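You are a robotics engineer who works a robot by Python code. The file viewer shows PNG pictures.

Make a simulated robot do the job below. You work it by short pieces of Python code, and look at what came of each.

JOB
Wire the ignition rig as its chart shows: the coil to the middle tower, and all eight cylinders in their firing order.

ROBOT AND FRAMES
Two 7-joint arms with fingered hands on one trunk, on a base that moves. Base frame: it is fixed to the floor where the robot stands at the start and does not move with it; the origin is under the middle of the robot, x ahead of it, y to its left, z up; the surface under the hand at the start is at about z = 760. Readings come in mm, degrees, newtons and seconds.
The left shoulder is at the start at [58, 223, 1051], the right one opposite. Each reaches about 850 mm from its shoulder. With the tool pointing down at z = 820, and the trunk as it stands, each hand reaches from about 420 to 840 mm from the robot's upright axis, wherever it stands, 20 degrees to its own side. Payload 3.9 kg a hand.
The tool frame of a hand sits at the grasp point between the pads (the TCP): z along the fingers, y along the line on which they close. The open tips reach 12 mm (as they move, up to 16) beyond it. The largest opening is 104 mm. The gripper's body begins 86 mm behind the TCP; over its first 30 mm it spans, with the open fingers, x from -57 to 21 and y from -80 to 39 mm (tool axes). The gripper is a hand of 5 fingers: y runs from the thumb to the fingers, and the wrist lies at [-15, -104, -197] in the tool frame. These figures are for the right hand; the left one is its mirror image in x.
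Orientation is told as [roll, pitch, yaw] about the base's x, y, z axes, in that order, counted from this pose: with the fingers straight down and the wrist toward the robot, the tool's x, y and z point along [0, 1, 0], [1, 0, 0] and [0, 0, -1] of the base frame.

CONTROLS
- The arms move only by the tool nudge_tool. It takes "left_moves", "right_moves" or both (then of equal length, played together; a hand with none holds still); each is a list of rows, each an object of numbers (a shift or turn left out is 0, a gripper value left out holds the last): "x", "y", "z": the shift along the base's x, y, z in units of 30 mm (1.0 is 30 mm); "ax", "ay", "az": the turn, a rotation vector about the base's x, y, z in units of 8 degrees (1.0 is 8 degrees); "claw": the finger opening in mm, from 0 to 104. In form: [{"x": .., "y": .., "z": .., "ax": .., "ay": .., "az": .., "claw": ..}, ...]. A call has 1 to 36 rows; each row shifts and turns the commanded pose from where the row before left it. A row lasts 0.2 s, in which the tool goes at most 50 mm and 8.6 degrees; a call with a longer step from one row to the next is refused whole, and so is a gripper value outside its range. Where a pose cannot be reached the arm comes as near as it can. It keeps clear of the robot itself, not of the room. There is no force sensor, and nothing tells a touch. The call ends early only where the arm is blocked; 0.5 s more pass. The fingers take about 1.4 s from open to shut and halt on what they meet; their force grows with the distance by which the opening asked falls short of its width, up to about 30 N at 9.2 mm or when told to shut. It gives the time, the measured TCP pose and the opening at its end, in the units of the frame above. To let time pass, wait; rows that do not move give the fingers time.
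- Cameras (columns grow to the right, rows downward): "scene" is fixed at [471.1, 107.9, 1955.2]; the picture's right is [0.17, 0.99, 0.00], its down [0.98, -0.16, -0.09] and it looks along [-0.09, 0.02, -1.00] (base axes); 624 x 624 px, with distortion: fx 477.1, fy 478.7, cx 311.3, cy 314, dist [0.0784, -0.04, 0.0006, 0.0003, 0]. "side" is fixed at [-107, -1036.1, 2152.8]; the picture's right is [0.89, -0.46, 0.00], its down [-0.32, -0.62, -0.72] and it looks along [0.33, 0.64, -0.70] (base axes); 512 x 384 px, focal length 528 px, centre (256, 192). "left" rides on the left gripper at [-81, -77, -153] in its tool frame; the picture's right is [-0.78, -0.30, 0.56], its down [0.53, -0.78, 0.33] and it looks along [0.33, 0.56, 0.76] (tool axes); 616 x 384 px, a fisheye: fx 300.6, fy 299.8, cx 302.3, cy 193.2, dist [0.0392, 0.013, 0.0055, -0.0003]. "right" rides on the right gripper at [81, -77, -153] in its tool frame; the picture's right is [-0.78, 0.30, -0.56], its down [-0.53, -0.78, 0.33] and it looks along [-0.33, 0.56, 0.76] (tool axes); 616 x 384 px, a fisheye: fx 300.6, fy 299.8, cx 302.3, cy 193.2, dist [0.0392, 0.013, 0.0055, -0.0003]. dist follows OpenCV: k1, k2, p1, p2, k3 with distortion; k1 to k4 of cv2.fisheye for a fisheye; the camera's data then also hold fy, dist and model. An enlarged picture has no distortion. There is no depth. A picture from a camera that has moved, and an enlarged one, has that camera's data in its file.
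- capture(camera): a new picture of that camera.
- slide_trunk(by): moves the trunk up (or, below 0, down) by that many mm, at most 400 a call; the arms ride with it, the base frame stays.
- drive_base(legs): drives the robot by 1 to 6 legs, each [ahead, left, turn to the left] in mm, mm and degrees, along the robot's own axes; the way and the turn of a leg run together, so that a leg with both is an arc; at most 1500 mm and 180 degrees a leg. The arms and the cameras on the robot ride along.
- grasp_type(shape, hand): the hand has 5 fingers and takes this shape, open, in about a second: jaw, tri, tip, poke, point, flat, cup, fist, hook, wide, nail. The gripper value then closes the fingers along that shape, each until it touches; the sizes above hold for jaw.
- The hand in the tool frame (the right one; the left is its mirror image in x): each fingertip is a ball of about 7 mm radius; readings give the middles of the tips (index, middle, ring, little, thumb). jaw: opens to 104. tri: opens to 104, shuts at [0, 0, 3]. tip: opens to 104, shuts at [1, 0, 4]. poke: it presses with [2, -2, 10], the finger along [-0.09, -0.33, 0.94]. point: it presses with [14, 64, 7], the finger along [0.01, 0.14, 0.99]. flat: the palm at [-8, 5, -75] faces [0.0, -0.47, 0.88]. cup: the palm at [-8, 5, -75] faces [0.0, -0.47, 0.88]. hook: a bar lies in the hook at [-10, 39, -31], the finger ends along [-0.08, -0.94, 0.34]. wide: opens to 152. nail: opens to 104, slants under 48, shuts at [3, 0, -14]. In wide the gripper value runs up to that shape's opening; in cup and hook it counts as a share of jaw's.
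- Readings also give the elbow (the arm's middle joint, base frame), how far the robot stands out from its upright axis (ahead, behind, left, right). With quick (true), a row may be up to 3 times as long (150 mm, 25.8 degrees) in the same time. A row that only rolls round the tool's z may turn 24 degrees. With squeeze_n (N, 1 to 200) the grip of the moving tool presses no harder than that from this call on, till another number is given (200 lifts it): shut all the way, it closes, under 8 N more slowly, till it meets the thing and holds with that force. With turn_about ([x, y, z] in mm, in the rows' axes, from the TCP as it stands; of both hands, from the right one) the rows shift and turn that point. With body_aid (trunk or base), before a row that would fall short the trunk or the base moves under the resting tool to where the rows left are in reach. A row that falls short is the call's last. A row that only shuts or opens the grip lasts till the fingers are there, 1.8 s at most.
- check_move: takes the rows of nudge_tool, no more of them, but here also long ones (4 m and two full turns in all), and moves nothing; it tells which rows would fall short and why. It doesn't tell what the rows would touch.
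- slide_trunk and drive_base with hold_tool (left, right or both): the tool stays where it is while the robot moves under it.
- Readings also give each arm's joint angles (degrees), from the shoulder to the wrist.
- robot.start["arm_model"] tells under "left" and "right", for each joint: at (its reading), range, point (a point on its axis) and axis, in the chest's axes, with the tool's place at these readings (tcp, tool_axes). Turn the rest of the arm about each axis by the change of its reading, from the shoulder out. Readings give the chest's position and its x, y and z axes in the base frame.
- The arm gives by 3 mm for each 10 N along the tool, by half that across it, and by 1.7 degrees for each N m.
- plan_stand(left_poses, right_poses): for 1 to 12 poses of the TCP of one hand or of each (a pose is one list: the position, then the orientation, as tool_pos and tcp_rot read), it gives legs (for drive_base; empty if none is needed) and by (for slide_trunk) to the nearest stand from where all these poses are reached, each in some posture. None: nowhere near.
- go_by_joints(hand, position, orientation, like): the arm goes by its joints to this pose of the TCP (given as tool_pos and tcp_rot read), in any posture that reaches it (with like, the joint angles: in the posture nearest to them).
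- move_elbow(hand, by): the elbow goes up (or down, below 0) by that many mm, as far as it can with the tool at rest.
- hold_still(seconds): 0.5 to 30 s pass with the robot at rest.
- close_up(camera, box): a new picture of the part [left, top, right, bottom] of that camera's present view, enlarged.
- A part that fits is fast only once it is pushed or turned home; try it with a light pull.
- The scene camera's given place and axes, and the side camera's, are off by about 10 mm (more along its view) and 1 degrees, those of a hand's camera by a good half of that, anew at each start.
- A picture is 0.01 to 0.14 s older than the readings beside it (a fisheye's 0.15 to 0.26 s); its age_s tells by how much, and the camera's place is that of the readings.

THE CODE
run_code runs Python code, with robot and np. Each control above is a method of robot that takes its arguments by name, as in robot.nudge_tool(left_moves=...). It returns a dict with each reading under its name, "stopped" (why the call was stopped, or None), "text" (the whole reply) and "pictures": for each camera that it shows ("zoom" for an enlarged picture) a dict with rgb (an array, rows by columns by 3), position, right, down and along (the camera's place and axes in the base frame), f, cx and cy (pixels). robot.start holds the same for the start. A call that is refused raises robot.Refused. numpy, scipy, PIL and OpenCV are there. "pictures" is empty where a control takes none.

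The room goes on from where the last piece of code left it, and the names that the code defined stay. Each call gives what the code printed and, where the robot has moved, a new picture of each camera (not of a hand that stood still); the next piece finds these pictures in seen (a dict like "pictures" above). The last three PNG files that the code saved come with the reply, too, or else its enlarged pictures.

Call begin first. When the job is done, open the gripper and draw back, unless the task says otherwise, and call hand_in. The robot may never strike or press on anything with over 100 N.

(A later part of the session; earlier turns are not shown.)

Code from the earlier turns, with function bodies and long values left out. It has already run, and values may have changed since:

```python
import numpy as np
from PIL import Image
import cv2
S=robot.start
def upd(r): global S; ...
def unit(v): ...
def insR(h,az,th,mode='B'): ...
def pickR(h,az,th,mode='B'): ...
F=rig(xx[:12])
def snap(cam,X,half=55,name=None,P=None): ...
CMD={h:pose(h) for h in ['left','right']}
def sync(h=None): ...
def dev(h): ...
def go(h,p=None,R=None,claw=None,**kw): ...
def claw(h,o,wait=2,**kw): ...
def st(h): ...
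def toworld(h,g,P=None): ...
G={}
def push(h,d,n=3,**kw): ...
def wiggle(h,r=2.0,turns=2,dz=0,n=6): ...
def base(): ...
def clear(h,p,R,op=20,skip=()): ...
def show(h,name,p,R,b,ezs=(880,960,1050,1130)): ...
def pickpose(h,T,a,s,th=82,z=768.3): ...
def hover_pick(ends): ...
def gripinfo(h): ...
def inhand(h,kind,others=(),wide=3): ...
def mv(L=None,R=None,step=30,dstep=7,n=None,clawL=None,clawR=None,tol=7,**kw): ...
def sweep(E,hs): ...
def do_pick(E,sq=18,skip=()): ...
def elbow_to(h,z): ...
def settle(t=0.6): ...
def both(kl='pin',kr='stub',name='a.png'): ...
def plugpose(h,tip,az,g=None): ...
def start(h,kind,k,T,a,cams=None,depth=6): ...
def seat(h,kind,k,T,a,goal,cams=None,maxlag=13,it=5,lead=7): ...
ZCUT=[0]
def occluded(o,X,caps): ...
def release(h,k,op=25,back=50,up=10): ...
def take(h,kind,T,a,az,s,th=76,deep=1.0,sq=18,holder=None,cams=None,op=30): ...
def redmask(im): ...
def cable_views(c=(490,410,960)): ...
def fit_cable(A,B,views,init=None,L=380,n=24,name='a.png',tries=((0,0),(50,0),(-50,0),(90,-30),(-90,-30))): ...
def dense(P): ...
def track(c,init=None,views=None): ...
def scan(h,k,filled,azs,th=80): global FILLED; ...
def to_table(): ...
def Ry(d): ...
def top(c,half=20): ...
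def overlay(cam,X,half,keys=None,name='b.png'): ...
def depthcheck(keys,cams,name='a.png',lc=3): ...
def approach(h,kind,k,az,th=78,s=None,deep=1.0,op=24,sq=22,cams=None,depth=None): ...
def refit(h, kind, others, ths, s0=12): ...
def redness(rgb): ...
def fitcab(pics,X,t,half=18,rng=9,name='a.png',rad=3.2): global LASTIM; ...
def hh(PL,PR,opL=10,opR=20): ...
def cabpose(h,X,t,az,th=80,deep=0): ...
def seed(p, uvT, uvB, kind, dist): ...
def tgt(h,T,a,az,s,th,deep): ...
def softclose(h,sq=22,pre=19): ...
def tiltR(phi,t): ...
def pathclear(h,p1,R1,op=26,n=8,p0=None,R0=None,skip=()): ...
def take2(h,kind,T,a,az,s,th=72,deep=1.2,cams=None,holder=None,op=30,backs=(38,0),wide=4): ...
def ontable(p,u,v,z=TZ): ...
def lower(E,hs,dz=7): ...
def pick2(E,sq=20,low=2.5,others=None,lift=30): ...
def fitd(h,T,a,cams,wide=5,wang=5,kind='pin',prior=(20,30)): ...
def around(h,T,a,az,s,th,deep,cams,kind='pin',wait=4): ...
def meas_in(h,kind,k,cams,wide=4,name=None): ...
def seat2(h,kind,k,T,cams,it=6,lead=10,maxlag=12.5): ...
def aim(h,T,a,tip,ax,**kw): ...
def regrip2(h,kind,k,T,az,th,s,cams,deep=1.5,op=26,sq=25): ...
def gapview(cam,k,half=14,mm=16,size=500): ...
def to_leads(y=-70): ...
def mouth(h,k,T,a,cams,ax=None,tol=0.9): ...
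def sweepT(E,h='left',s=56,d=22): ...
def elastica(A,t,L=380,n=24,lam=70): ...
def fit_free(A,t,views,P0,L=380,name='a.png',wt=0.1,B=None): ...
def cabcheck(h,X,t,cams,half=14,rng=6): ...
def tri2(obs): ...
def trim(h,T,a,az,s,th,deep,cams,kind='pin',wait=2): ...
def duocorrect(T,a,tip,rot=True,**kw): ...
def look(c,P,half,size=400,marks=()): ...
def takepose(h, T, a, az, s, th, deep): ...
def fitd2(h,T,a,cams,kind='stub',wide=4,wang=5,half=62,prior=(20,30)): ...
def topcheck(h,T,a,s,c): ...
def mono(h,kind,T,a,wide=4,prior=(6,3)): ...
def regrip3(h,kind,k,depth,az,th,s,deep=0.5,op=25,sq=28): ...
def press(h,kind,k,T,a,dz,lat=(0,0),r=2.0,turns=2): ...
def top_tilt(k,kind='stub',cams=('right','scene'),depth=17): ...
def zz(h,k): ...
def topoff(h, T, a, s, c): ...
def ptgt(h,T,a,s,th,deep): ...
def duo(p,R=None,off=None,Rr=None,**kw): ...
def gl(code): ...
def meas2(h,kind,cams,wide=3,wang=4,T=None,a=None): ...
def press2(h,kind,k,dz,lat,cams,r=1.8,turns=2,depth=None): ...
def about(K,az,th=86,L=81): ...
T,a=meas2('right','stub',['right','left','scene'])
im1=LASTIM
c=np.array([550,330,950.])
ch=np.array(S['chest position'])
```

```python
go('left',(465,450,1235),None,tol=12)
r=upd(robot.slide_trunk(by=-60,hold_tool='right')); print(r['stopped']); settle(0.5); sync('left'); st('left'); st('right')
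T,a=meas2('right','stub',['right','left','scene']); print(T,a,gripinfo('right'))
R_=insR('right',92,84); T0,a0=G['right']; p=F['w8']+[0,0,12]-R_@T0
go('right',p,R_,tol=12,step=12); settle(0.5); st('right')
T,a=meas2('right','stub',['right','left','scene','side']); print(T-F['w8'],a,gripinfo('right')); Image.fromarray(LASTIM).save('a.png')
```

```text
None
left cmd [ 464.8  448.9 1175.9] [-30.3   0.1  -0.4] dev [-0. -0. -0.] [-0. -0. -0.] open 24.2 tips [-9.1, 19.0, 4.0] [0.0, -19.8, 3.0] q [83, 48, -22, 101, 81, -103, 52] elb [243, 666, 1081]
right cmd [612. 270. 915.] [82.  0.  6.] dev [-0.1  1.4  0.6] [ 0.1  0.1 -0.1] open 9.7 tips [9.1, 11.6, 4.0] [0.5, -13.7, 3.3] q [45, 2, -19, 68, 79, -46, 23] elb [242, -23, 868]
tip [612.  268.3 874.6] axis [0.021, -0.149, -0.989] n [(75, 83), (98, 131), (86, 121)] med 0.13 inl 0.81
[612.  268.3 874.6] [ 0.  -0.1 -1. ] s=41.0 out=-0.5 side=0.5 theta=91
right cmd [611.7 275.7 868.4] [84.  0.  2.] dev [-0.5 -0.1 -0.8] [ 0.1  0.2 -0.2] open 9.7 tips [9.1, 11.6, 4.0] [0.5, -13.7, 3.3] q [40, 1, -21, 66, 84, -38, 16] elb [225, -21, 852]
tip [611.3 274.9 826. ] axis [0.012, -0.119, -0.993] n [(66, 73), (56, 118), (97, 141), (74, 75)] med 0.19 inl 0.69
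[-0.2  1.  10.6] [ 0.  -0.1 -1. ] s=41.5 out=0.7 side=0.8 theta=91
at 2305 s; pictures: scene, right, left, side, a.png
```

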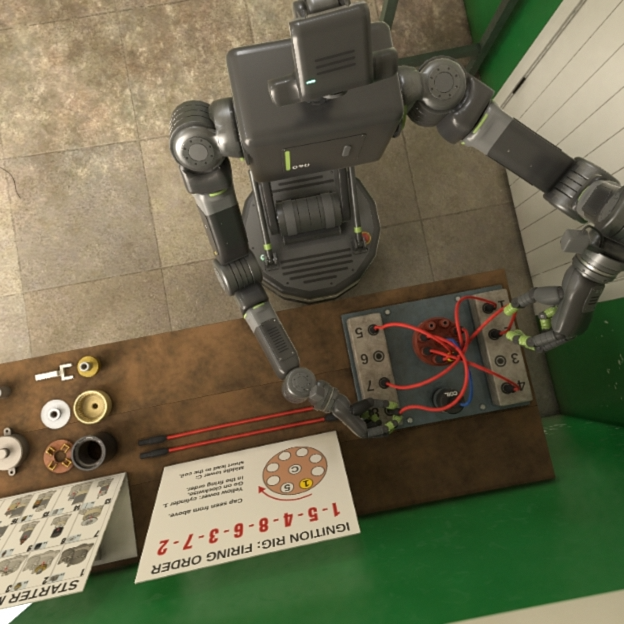

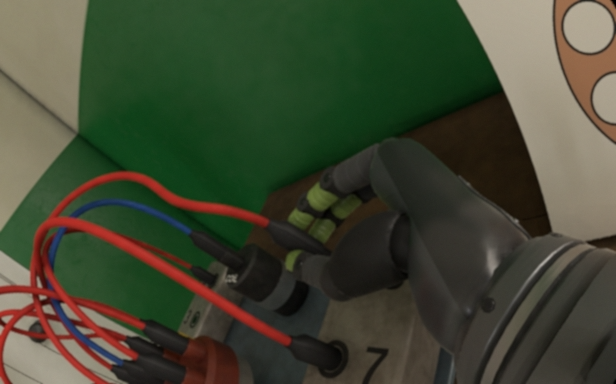

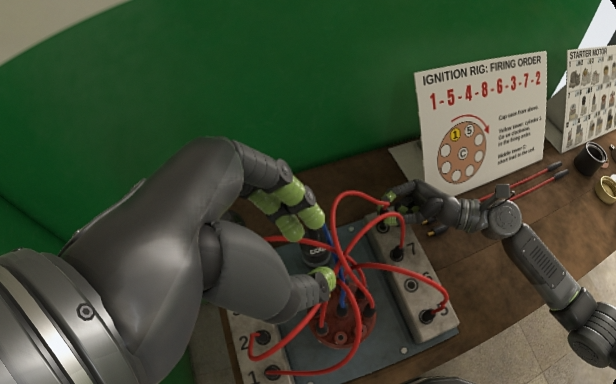

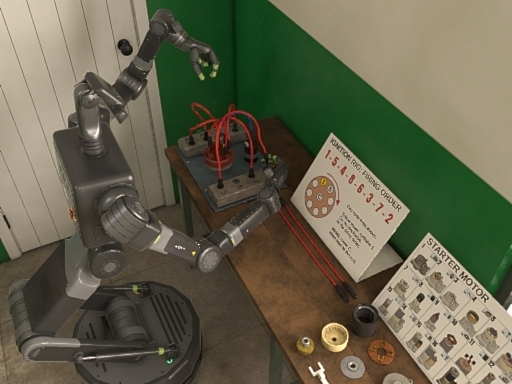

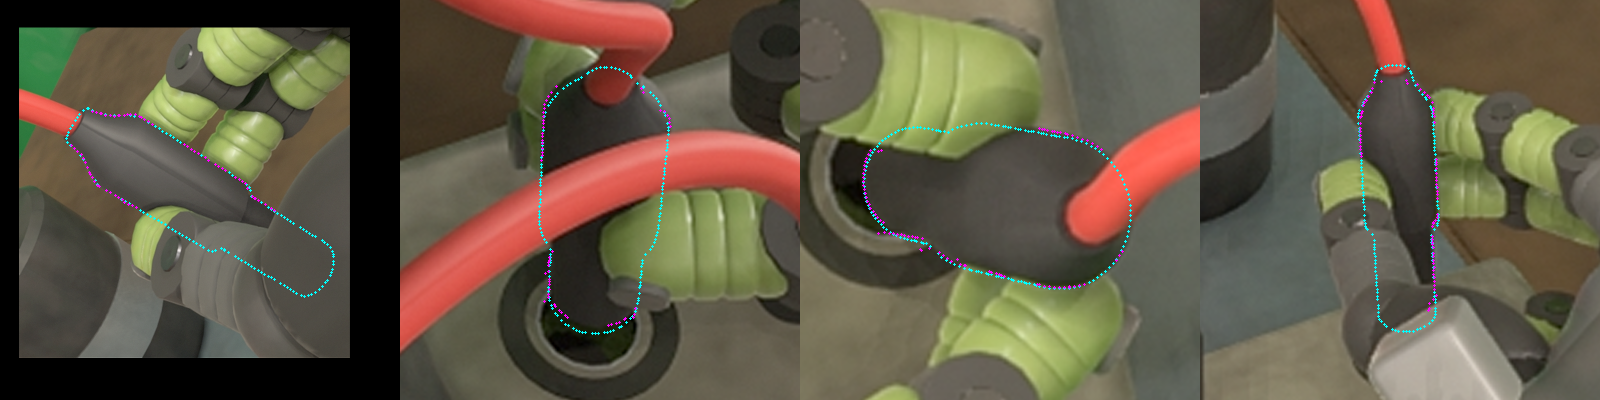

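```python
push('right',[0.3,-1.0,-7],n=3); push('right',[0.1,-1.8,-10],n=5); settle(0.5)
ZCUT[0]=F['w8'][2]+0.5
T,a=meas2('right','stub',['right','left','scene','side']); print(T-F['w8'],np.round(a,2).tolist(),gripinfo('right')); st('right'); Image.fromarray(LASTIM).save('a.png')
```

```text
tip [612.1 273.6 816.4] axis [0.006, -0.132, -0.991] n [(53, 66), (54, 144), (90, 134), (68, 70)] med 0.27 inl 0.53
[ 0.5 -0.3  1. ] [0.01, -0.13, -0.99] s=41.7 out=1.8 side=1.0 theta=91
right cmd [612.1 272.9 851.4] [84.  0.  2.] dev [-0.1  0.9  6.9] [-0.5 -0.4 -0.2] open 9.7 tips [9.1, 11.6, 4.0] [0.5, -13.7, 3.3] q [40, 1, -20, 64, 86, -38, 13] elb [225, -18, 854]
at 2308 s; pictures: scene, right, side, a.png
```

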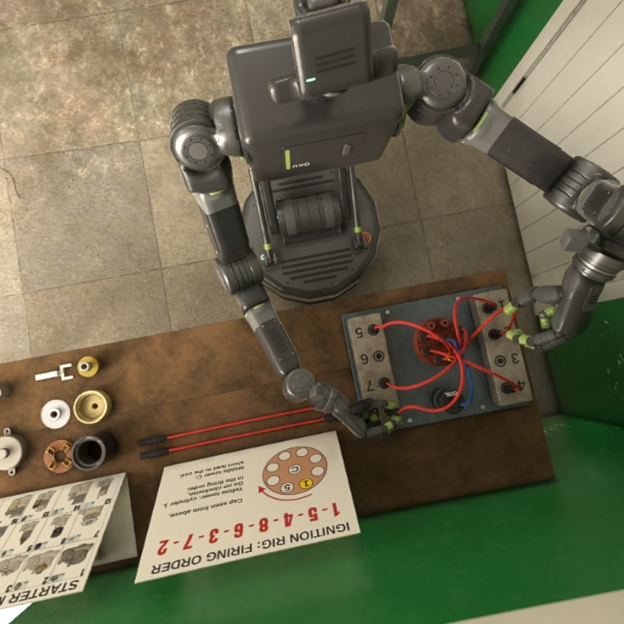

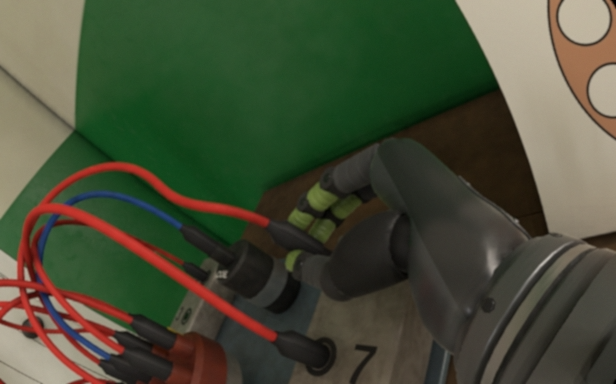

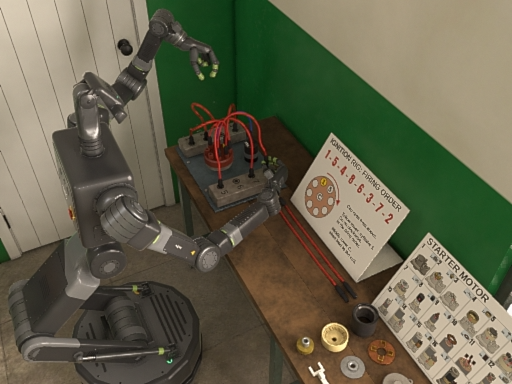

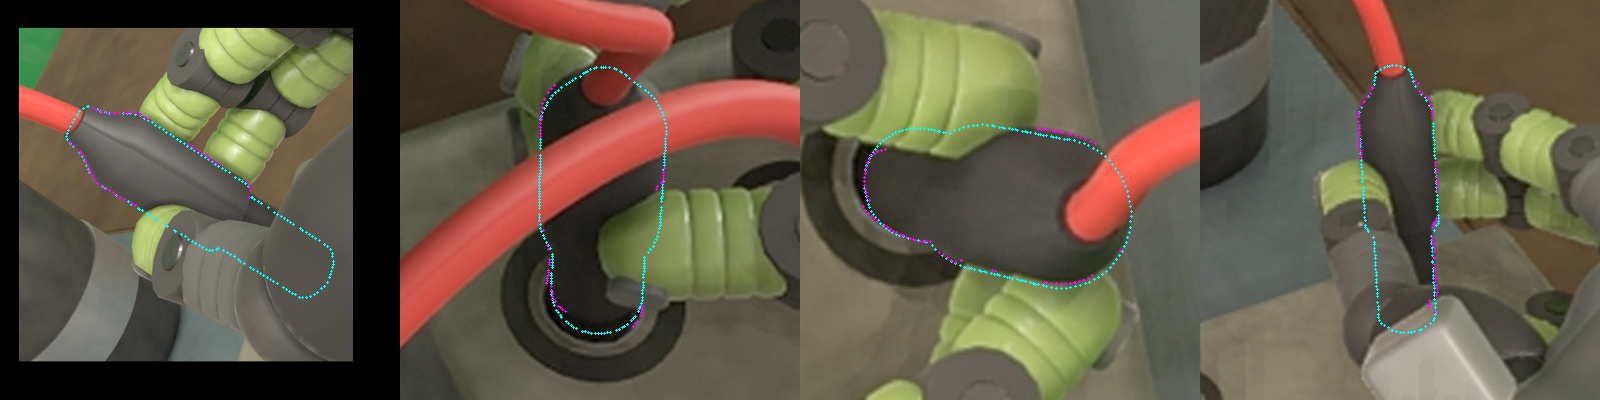

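```python
push('right',[0,-0.8,4.5],n=3); wiggle('right',1.8,2,dz=0.5,n=8); settle(0.5); st('right')
T,a=meas2('right','stub',['right','left','scene','side']); print(T-F['w8'],np.round(a,2).tolist(),gripinfo('right'))
c=F['w8']+[0,0,3]
Image.fromarray(np.hstack([snap('left',c,15)['rgb'][:616,:616],snap('scene',c,12)['rgb'][:616,:616]])).save('b.png'); Image.fromarray(LASTIM).save('a.png')
```

```text
right cmd [612.1 272.1 855.4] [84.  0.  2.] dev [0.3 0.1 3.8] [-0.4 -0.2 -0.3] open 9.7 tips [9.0, 11.6, 3.7] [1.1, -13.9, 2.6] q [40, 1, -20, 64, 85, -38, 13] elb [224, -18, 853]
tip [612.  271.7 820. ] axis [0.001, -0.126, -0.992] n [(45, 73), (68, 117), (94, 138), (75, 78)] med 0.2 inl 0.62
[ 0.4 -2.3  4.6] [0.0, -0.13, -0.99] s=39.0 out=0.9 side=0.7 theta=91
at 2313 s; pictures: scene, side, b.png, a.png
```

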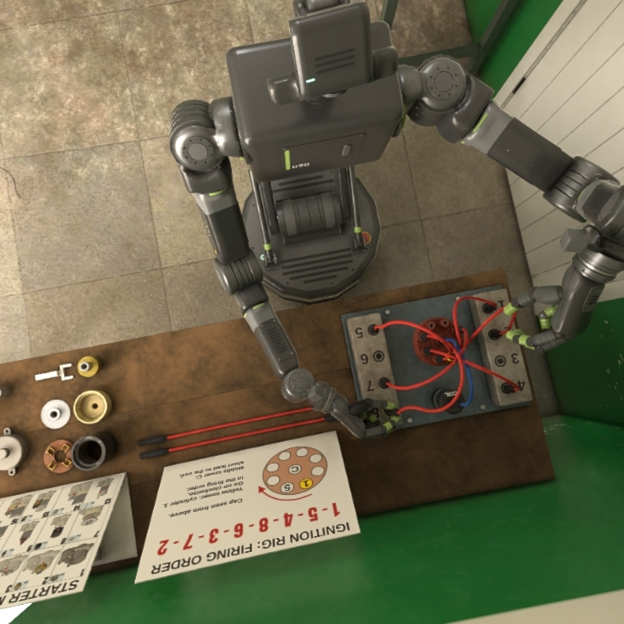

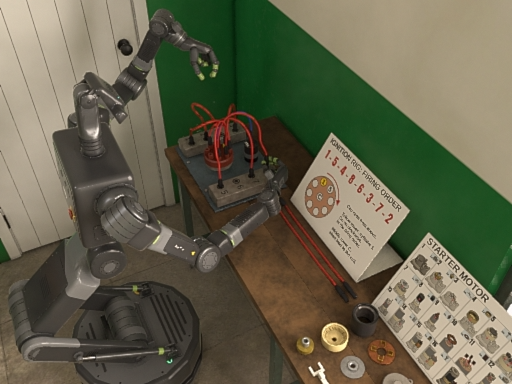

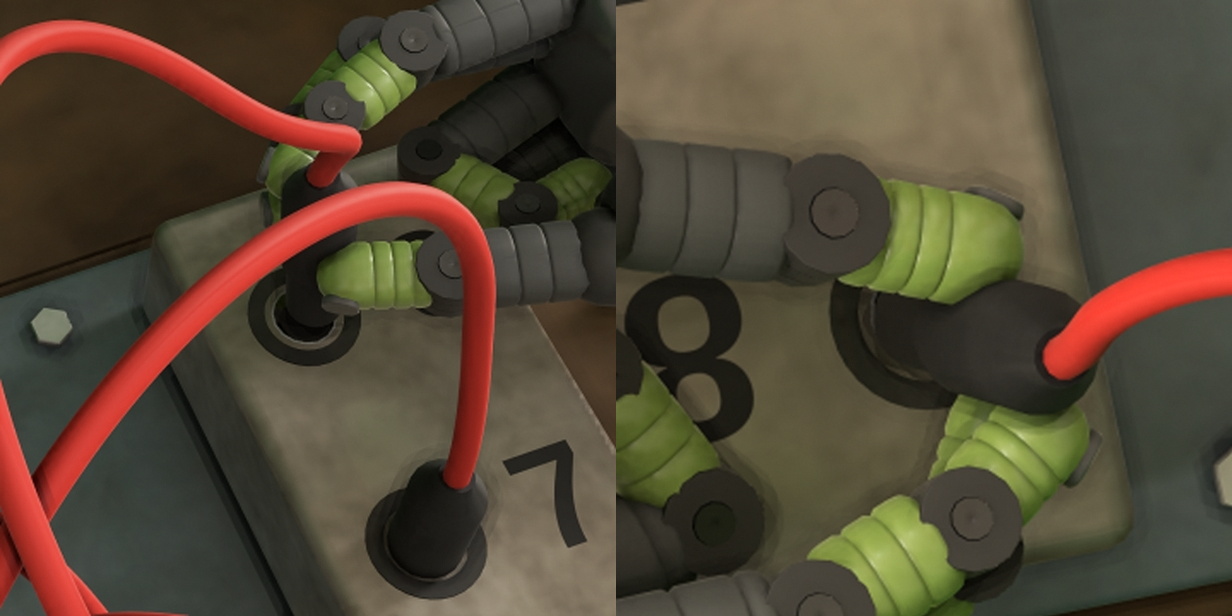

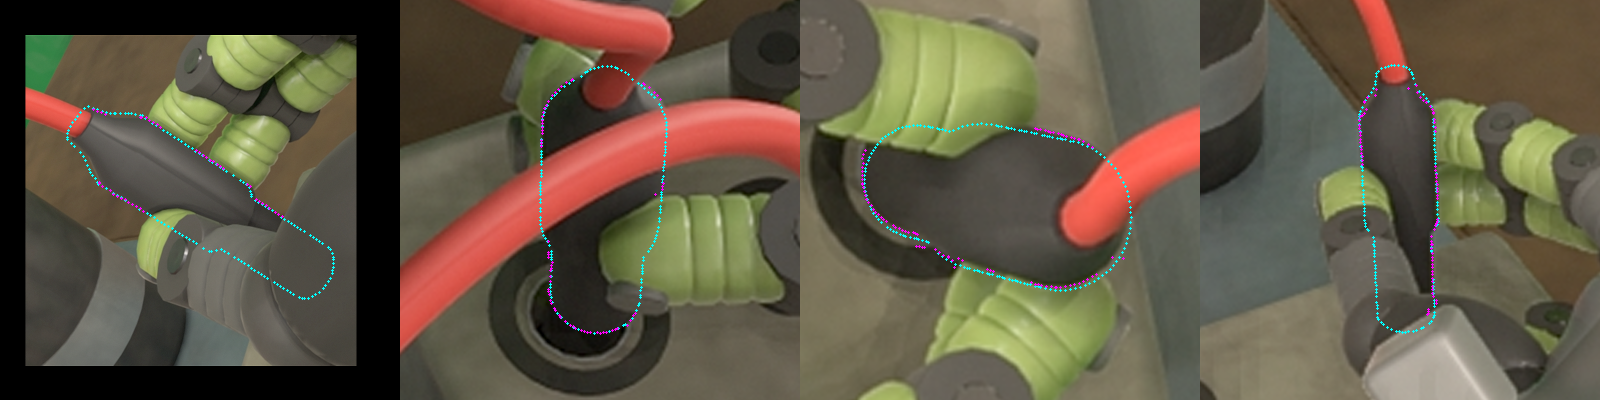

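```python
print(S['right_fingertips'])
push('right',[0,1.5,7],n=3); settle(0.5); st('right')
ZCUT[0]=0
T,a=meas2('right','stub',['right','left','scene','side']); print(T-F['w8'],np.round(a,2).tolist(),gripinfo('right')); im=LASTIM
c=F['w8']+[0,-30,10]
Image.fromarray(np.hstack([snap('left',c,35)['rgb'][:384,:512] if False else cv2.resize(snap('left',c,30)['rgb'],(616,616)),cv2.resize(snap('side',c,22)['rgb'],(820,616))])).save('b.png'); Image.fromarray(im).save('a.png')
```

```text
[[9.0, 11.6, 3.7], [-8.0, 11.9, 4.4], [-25.4, -4.8, -66.1], [-35.4, -5.6, -71.0], [1.1, -13.9, 2.6]]
right cmd [612.1 273.6 862.4] [84.  0.  2.] dev [-0.1  1.2  1. ] [ 0.1  0.2 -0.1] open 9.7 tips [9.0, 11.6, 3.7] [1.1, -13.9, 2.6] q [40, 1, -20, 65, 85, -39, 15] elb [224, -18, 849]
tip [611.2 273.8 823.1] axis [-0.002, -0.12, -0.993] n [(72, 76), (68, 119), (98, 146), (75, 79)] med 0.14 inl 0.73
[-0.4 -0.2  7.7] [-0.0, -0.12, -0.99] s=40.2 out=0.2 side=0.4 theta=91
at 2314 s; pictures: scene, right, side, b.png, a.png
```

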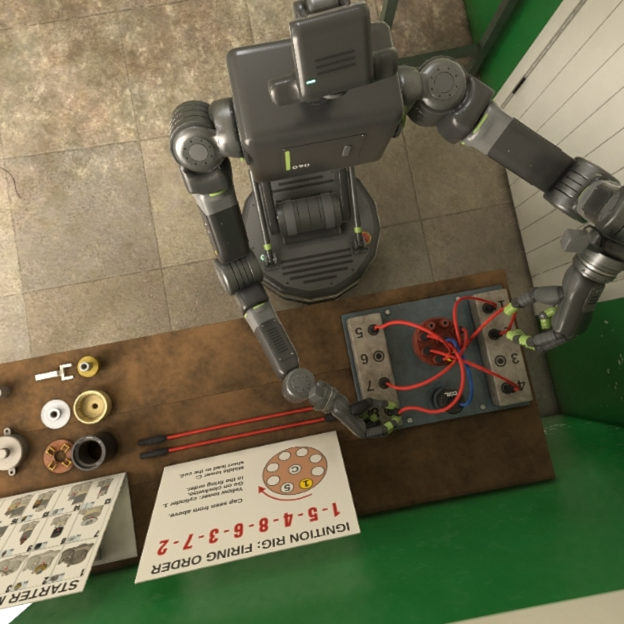

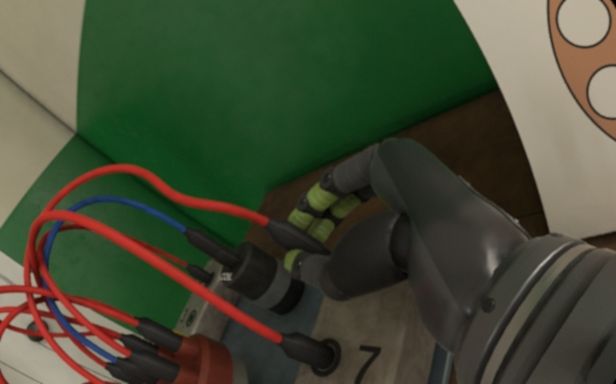

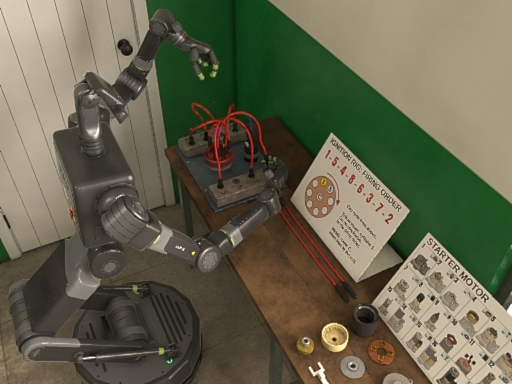

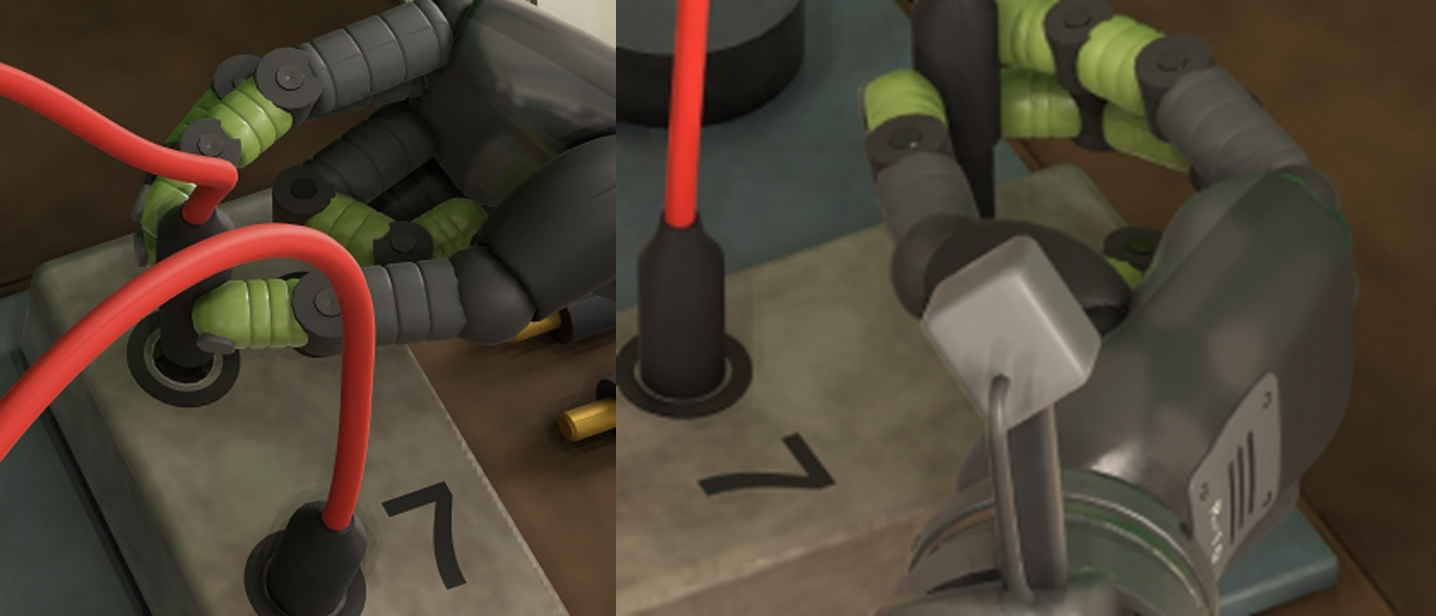

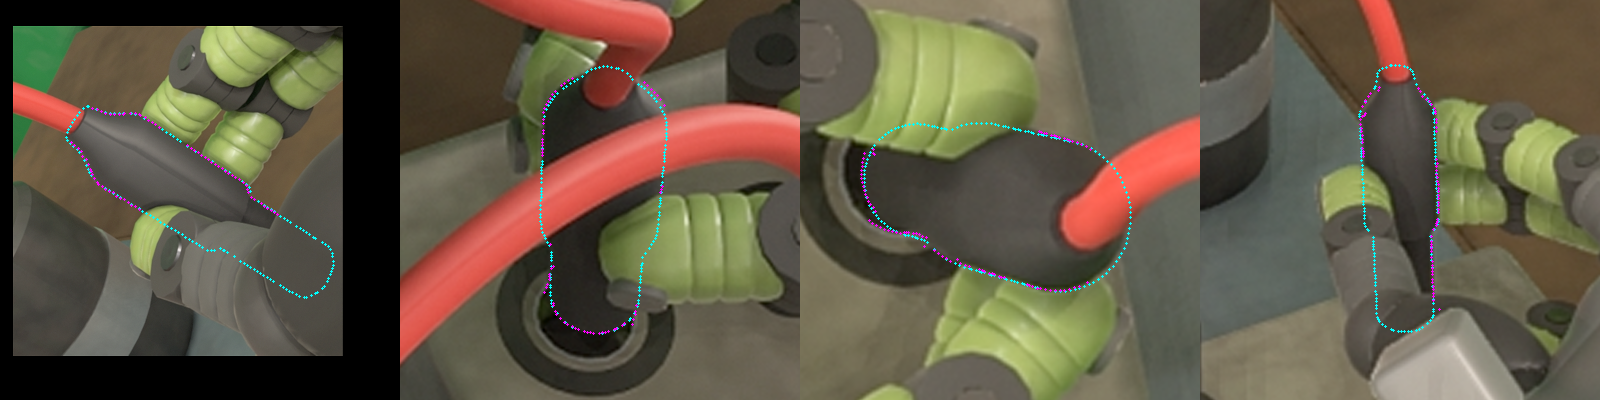

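```python
d0=dev('right')[0]
R_=insR('right',86,79); T0,a0=G['right']; p=F['w8']+[0,0.8,7]-R_@T0-d0
go('right',p,R_,tol=12,step=4,dstep=2); settle(0.5); st('right')
T,a=meas2('right','stub',['right','left','scene','side']); e=T-F['w8']; print(e,np.round(a,2).tolist(),gripinfo('right'))
push('right',[-e[0]*0.8,-e[1]*0.8,-e[2]+1],n=3); settle(0.5); st('right')
push('right',[0,-0.8,-4],n=3); settle(0.5); st('right')
ZCUT[0]=F['w8'][2]+0.5
T,a=meas2('right','stub',['right','left','scene','side']); print(T-F['w8'],np.round(a,2).tolist(),gripinfo('right')); Image.fromarray(LASTIM).save('a.png')
```

```text
right cmd [612.8 278.1 861.4] [79.  0. -4.] dev [-0.5 -1.1  0.8] [ 0.   0.3 -0.1] open 9.7 tips [9.7, 11.5, 3.1] [1.1, -13.9, 2.6] q [41, 7, -32, 73, 71, -27, 37] elb [225, -52, 852]
tip [611.4 273.3 822.9] axis [-0.017, -0.199, -0.98] n [(68, 78), (83, 146), (87, 109), (63, 83)] med 0.15 inl 0.71
[-0.2 -0.7  7.6] [-0.02, -0.2, -0.98] s=39.3 out=0.5 side=0.5 theta=91
right cmd [613.  278.7 854.9] [79.  0. -4.] dev [ 1.5 -1.3  1.1] [-0.1  0.3 -0.1] open 9.2 tips [9.7, 12.8, 5.2] [0.5, -13.7, 3.0] q [41, 7, -32, 71, 73, -27, 34] elb [225, -50, 850]
right cmd [613.  277.9 850.9] [79.  0. -4.] dev [ 0.5 -1.   3.4] [-0.4  0.  -0.1] open 9.2 tips [9.5, 13.2, 5.4] [0.9, -14.1, 3.2] q [41, 7, -32, 71, 73, -27, 34] elb [230, -48, 854]
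tip [613.2 273.5 814.1] axis [-0.012, -0.203, -0.979] n [(75, 84), (49, 111), (83, 104), (67, 83)] med 0.26 inl 0.58
[ 1.6 -0.5 -1.3] [-0.01, -0.2, -0.98] s=40.1 out=1.2 side=0.8 theta=90
at 2319 s; pictures: scene, right, side, a.png
```

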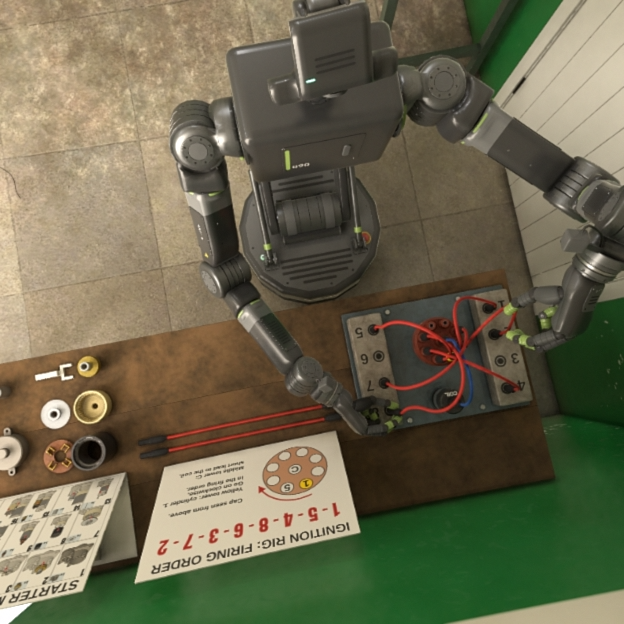

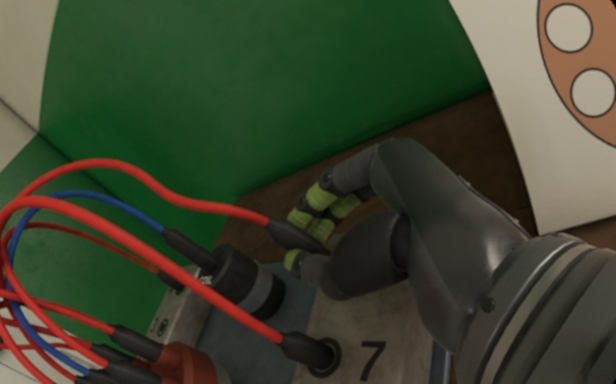

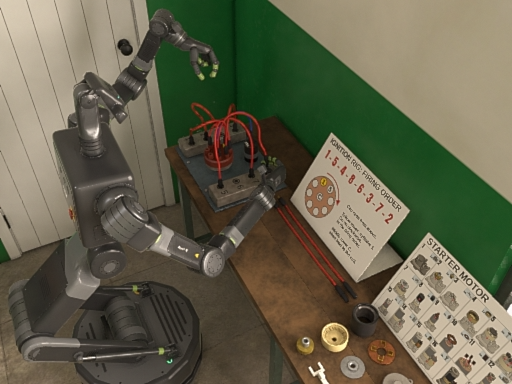

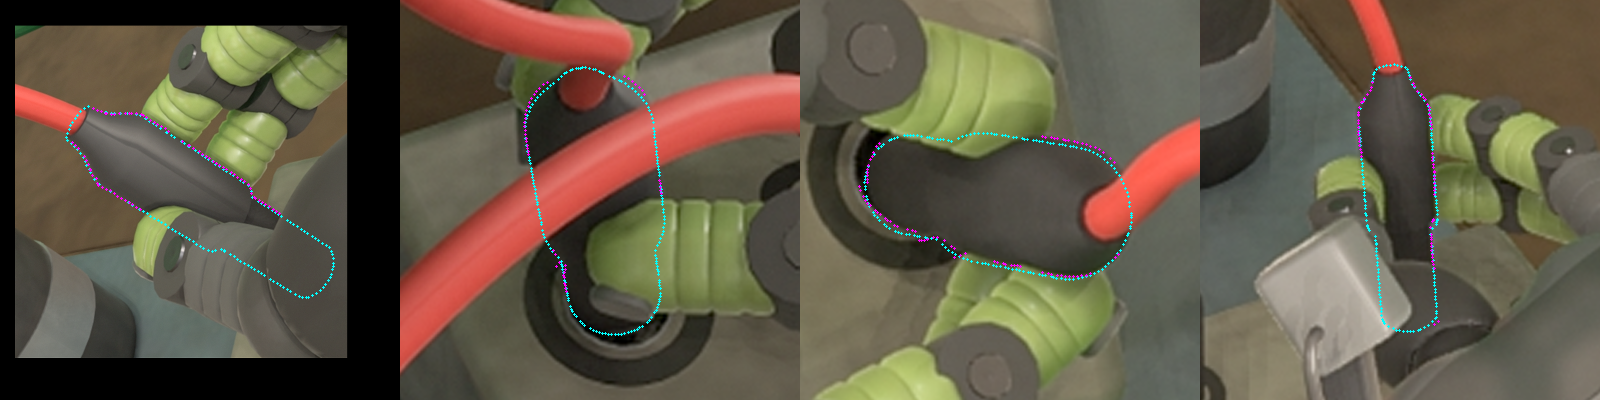

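```python
push('right',[-1.0,0,4],n=2); settle(0.5)
d0=dev('right')[0]; T0,a0=G['right']
R_=insR('right',86,74); p=F['w8']+[-0.3,0.3,0.5]-R_@T0-d0
go('right',p,R_,tol=12,step=3,dstep=2); settle(0.5); st('right')
push('right',[0,-1.5,-6],n=4); settle(0.5); st('right')
T,a=meas2('right','stub',['right','left','scene','side']); print(T-F['w8'],np.round(a,2).tolist(),gripinfo('right')); Image.fromarray(LASTIM).save('a.png')
```

```text
right cmd [611.9 281.9 853.7] [74.  0. -4.] dev [1.2 0.3 1.1] [0.2 0.1 0.2] open 9.2 tips [9.5, 13.2, 5.4] [0.9, -14.1, 3.2] q [43, 8, -35, 73, 64, -29, 42] elb [230, -51, 859]
right cmd [611.9 280.4 847.7] [74.  0. -4.] dev [ 0.6 -0.5  3.7] [-0.1 -0.2 -0. ] open 9.2 tips [9.5, 13.2, 5.4] [0.9, -14.1, 3.2] q [42, 8, -35, 72, 64, -28, 41] elb [226, -53, 858]
tip [611.8 273.3 812.1] axis [-0.018, -0.29, -0.957] n [(78, 85), (48, 112), (73, 83), (66, 82)] med 0.19 inl 0.66
[ 0.2 -0.6 -3.2] [-0.02, -0.29, -0.96] s=39.5 out=1.5 side=0.7 theta=91
at 2323 s; pictures: scene, right, side, a.png
```

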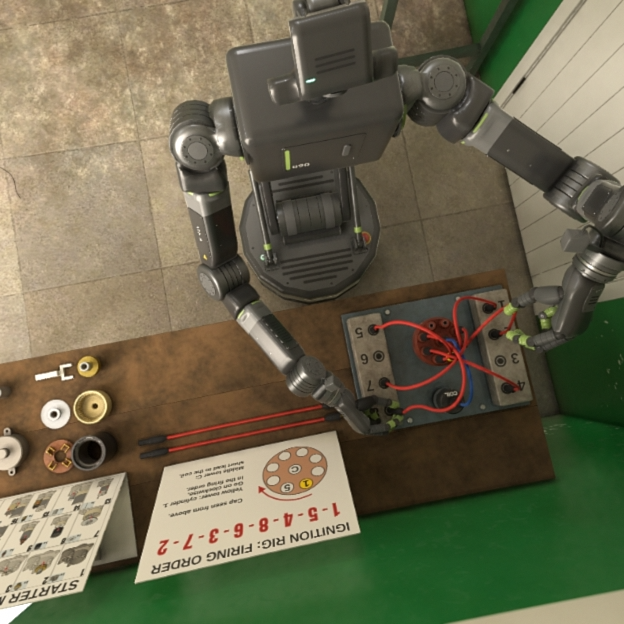

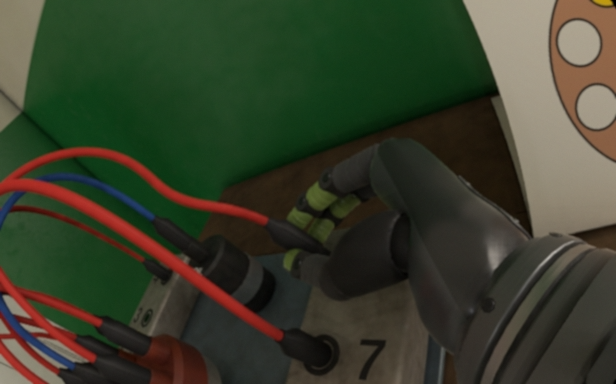

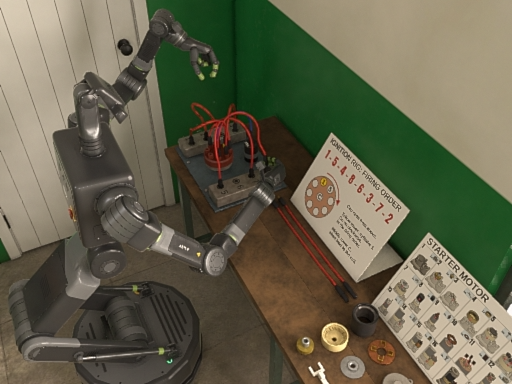

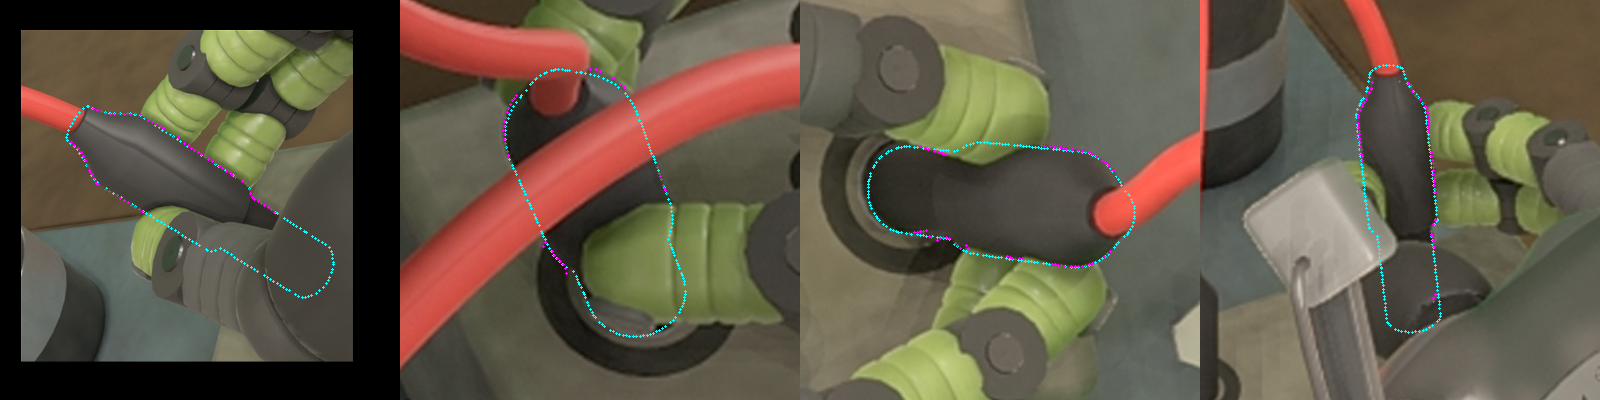

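```python
claw('right',0,squeeze_n=10,wait=0)
go('right',CMD['right'][0]+[0,-5,-1],insR('right',86,73),tol=12,step=1.5,dstep=0.5); settle(0.5); st('right')
T,a=toworld('right',G['right']); 
T,a=meas2('right','stub',['right','left','scene','side'],T=F['w8']+[0,-0.6,-4],a=unit([-0.02,-0.19,-0.98]),wide=4,wang=6); print(T-F['w8'],np.round(a,2).tolist(),gripinfo('right')); Image.fromarray(LASTIM).save('a.png')
```

```text
right opening 9.5 [9.5, 13.2, 5.4] [0.9, -14.1, 3.2]
right cmd [611.9 275.4 846.7] [73.  0. -4.] dev [1.7 0.6 5.4] [ 0.2 -0.  -0.3] open 9.5 tips [9.0, 13.2, 6.0] [0.9, -14.1, 3.2] q [42, 8, -35, 73, 63, -29, 43] elb [228, -54, 859]
tip [611.9 273.2 811. ] axis [-0.035, -0.197, -0.98] n [(77, 80), (51, 109), (55, 81), (67, 85)] med 0.17 inl 0.73
[ 0.3 -0.7 -4.3] [-0.03, -0.2, -0.98] s=40.5 out=1.7 side=0.3 theta=85
at 2326 s; pictures: scene, right, side, a.png
```

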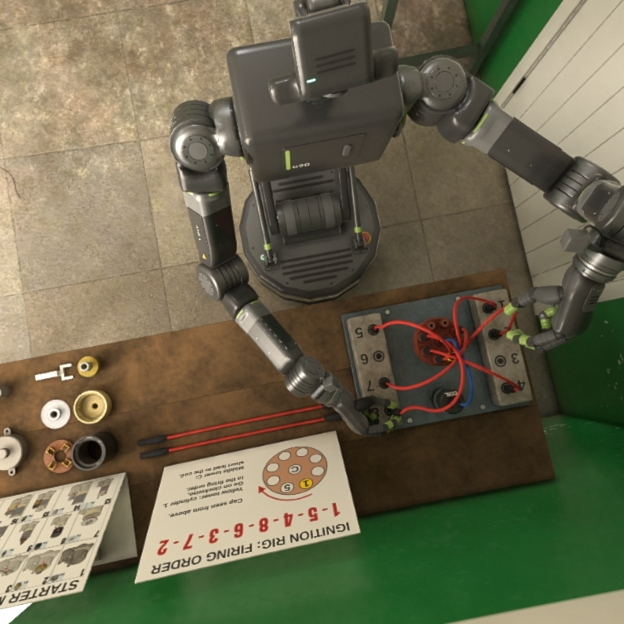

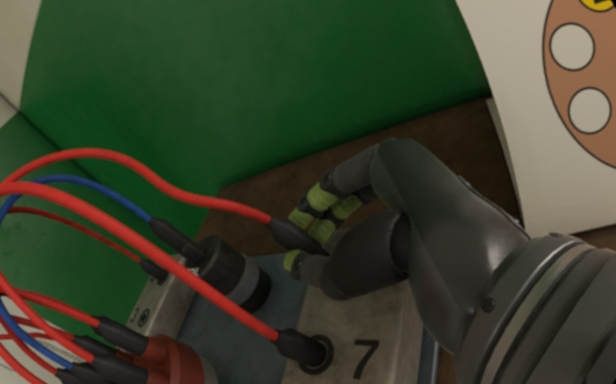

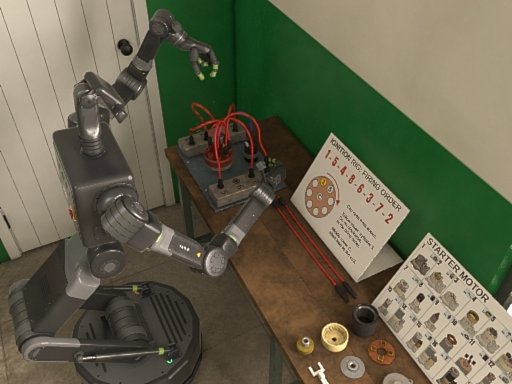

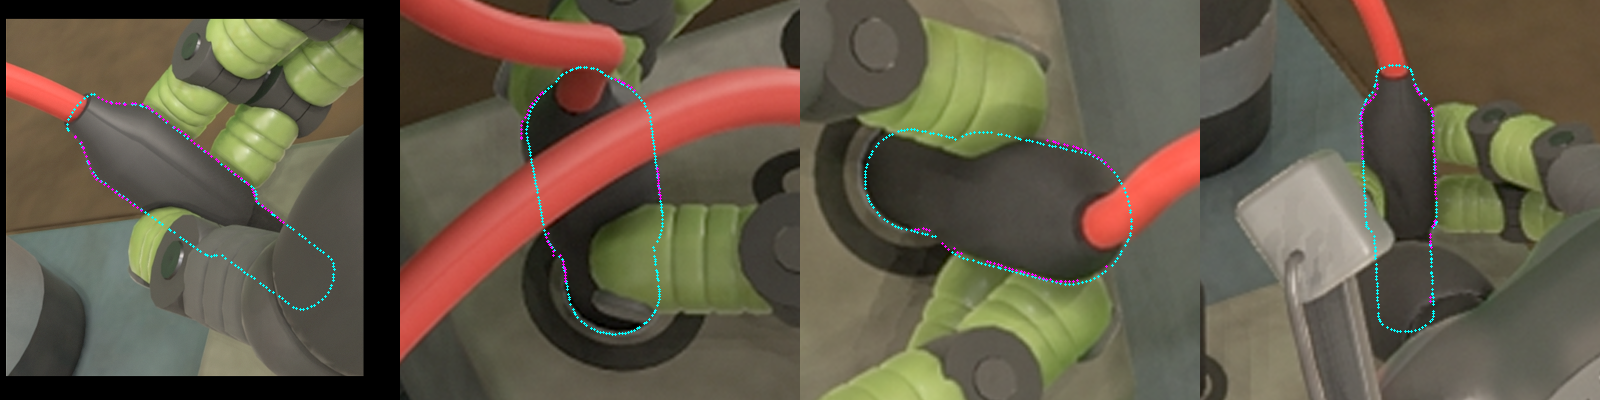

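```python
go('right',CMD['right'][0]+[-1.2,-7,1],insR('right',86,72),tol=12,step=1.5,dstep=0.5); settle(0.5); st('right')
T,a=meas2('right','stub',['right','left','scene','side'],T=F['w8']+[0,-0.6,-5.5],a=unit([-0.0,-0.03,-0.99]),wide=4,wang=6); print(T-F['w8'],np.round(a,2).tolist(),gripinfo('right')); Image.fromarray(LASTIM).save('a.png')
```

```text
right cmd [610.7 268.4 847.7] [72.  0. -4.] dev [ 0.2 -0.6  1.9] [ 0.3 -0.  -0.1] open 9.4 tips [9.5, 12.5, 4.3] [0.1, -14.5, 3.0] q [42, 10, -34, 74, 62, -30, 43] elb [227, -60, 858]
tip [612.1 274.1 806.7] axis [0.02, 0.012, -1.0] n [(76, 76), (32, 80), (52, 94), (63, 78)] med 0.13 inl 0.81
[ 0.5  0.2 -8.7] [0.02, 0.01, -1.0] s=41.9 out=2.4 side=0.9 theta=72
at 2327 s; pictures: scene, right, side, a.png
```

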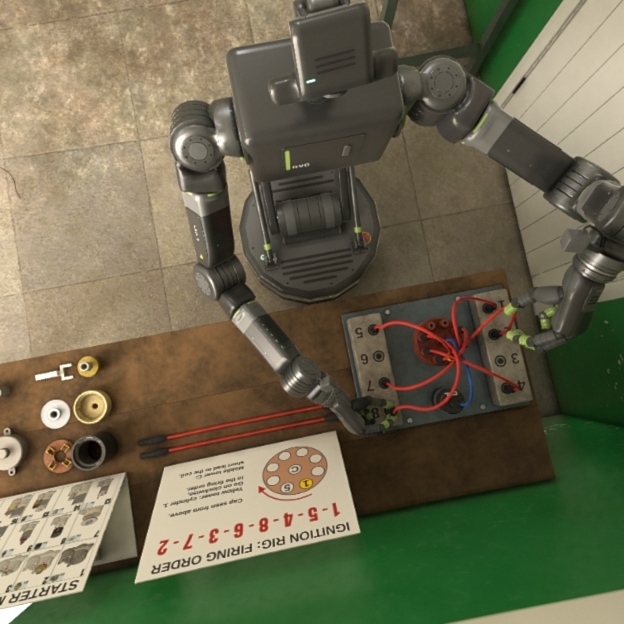

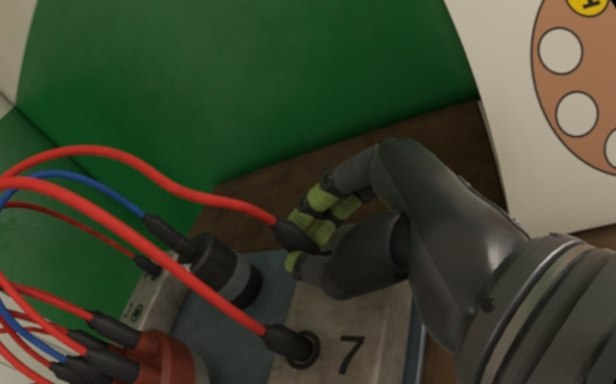

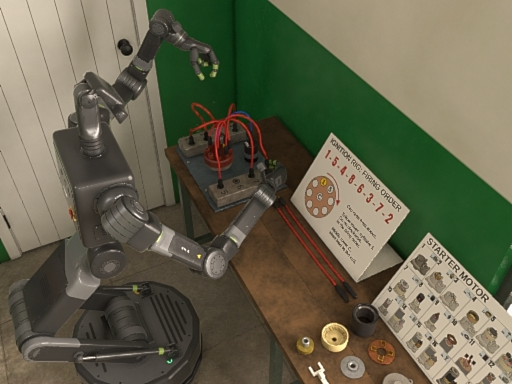

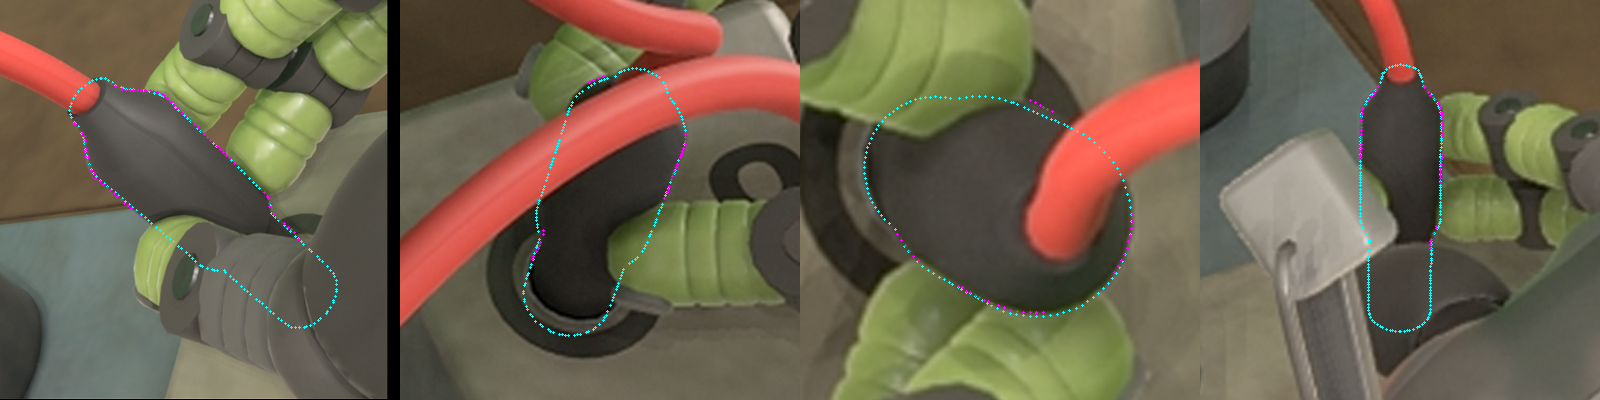

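```python
push('right',[0.5,0.5,-5],n=3); wiggle('right',1.0,1,dz=6,n=8); settle(0.5); st('right')
T,a=meas2('right','stub',['right','left','scene','side'],wide=4,wang=5); print(T-F['w8'],np.round(a,2).tolist(),gripinfo('right')); Image.fromarray(LASTIM).save('a.png')
```

```text
right cmd [611.2 268.9 836.7] [72.  0. -4.] dev [ 0.8 -0.5  2.5] [ 0.2 -0.  -0. ] open 10.4 tips [9.2, 12.6, 5.0] [-0.6, -14.1, 2.8] q [42, 9, -35, 73, 64, -29, 41] elb [229, -63, 858]
tip [612.1 274.6 798.8] axis [0.004, 0.014, -1.0] n [(72, 73), (38, 78), (51, 99), (73, 82)] med 0.12 inl 0.82
[  0.5   0.6 -16.6] [0.0, 0.01, -1.0] s=39.3 out=2.2 side=0.6 theta=71
at 2331 s; pictures: scene, right, side, a.png
```

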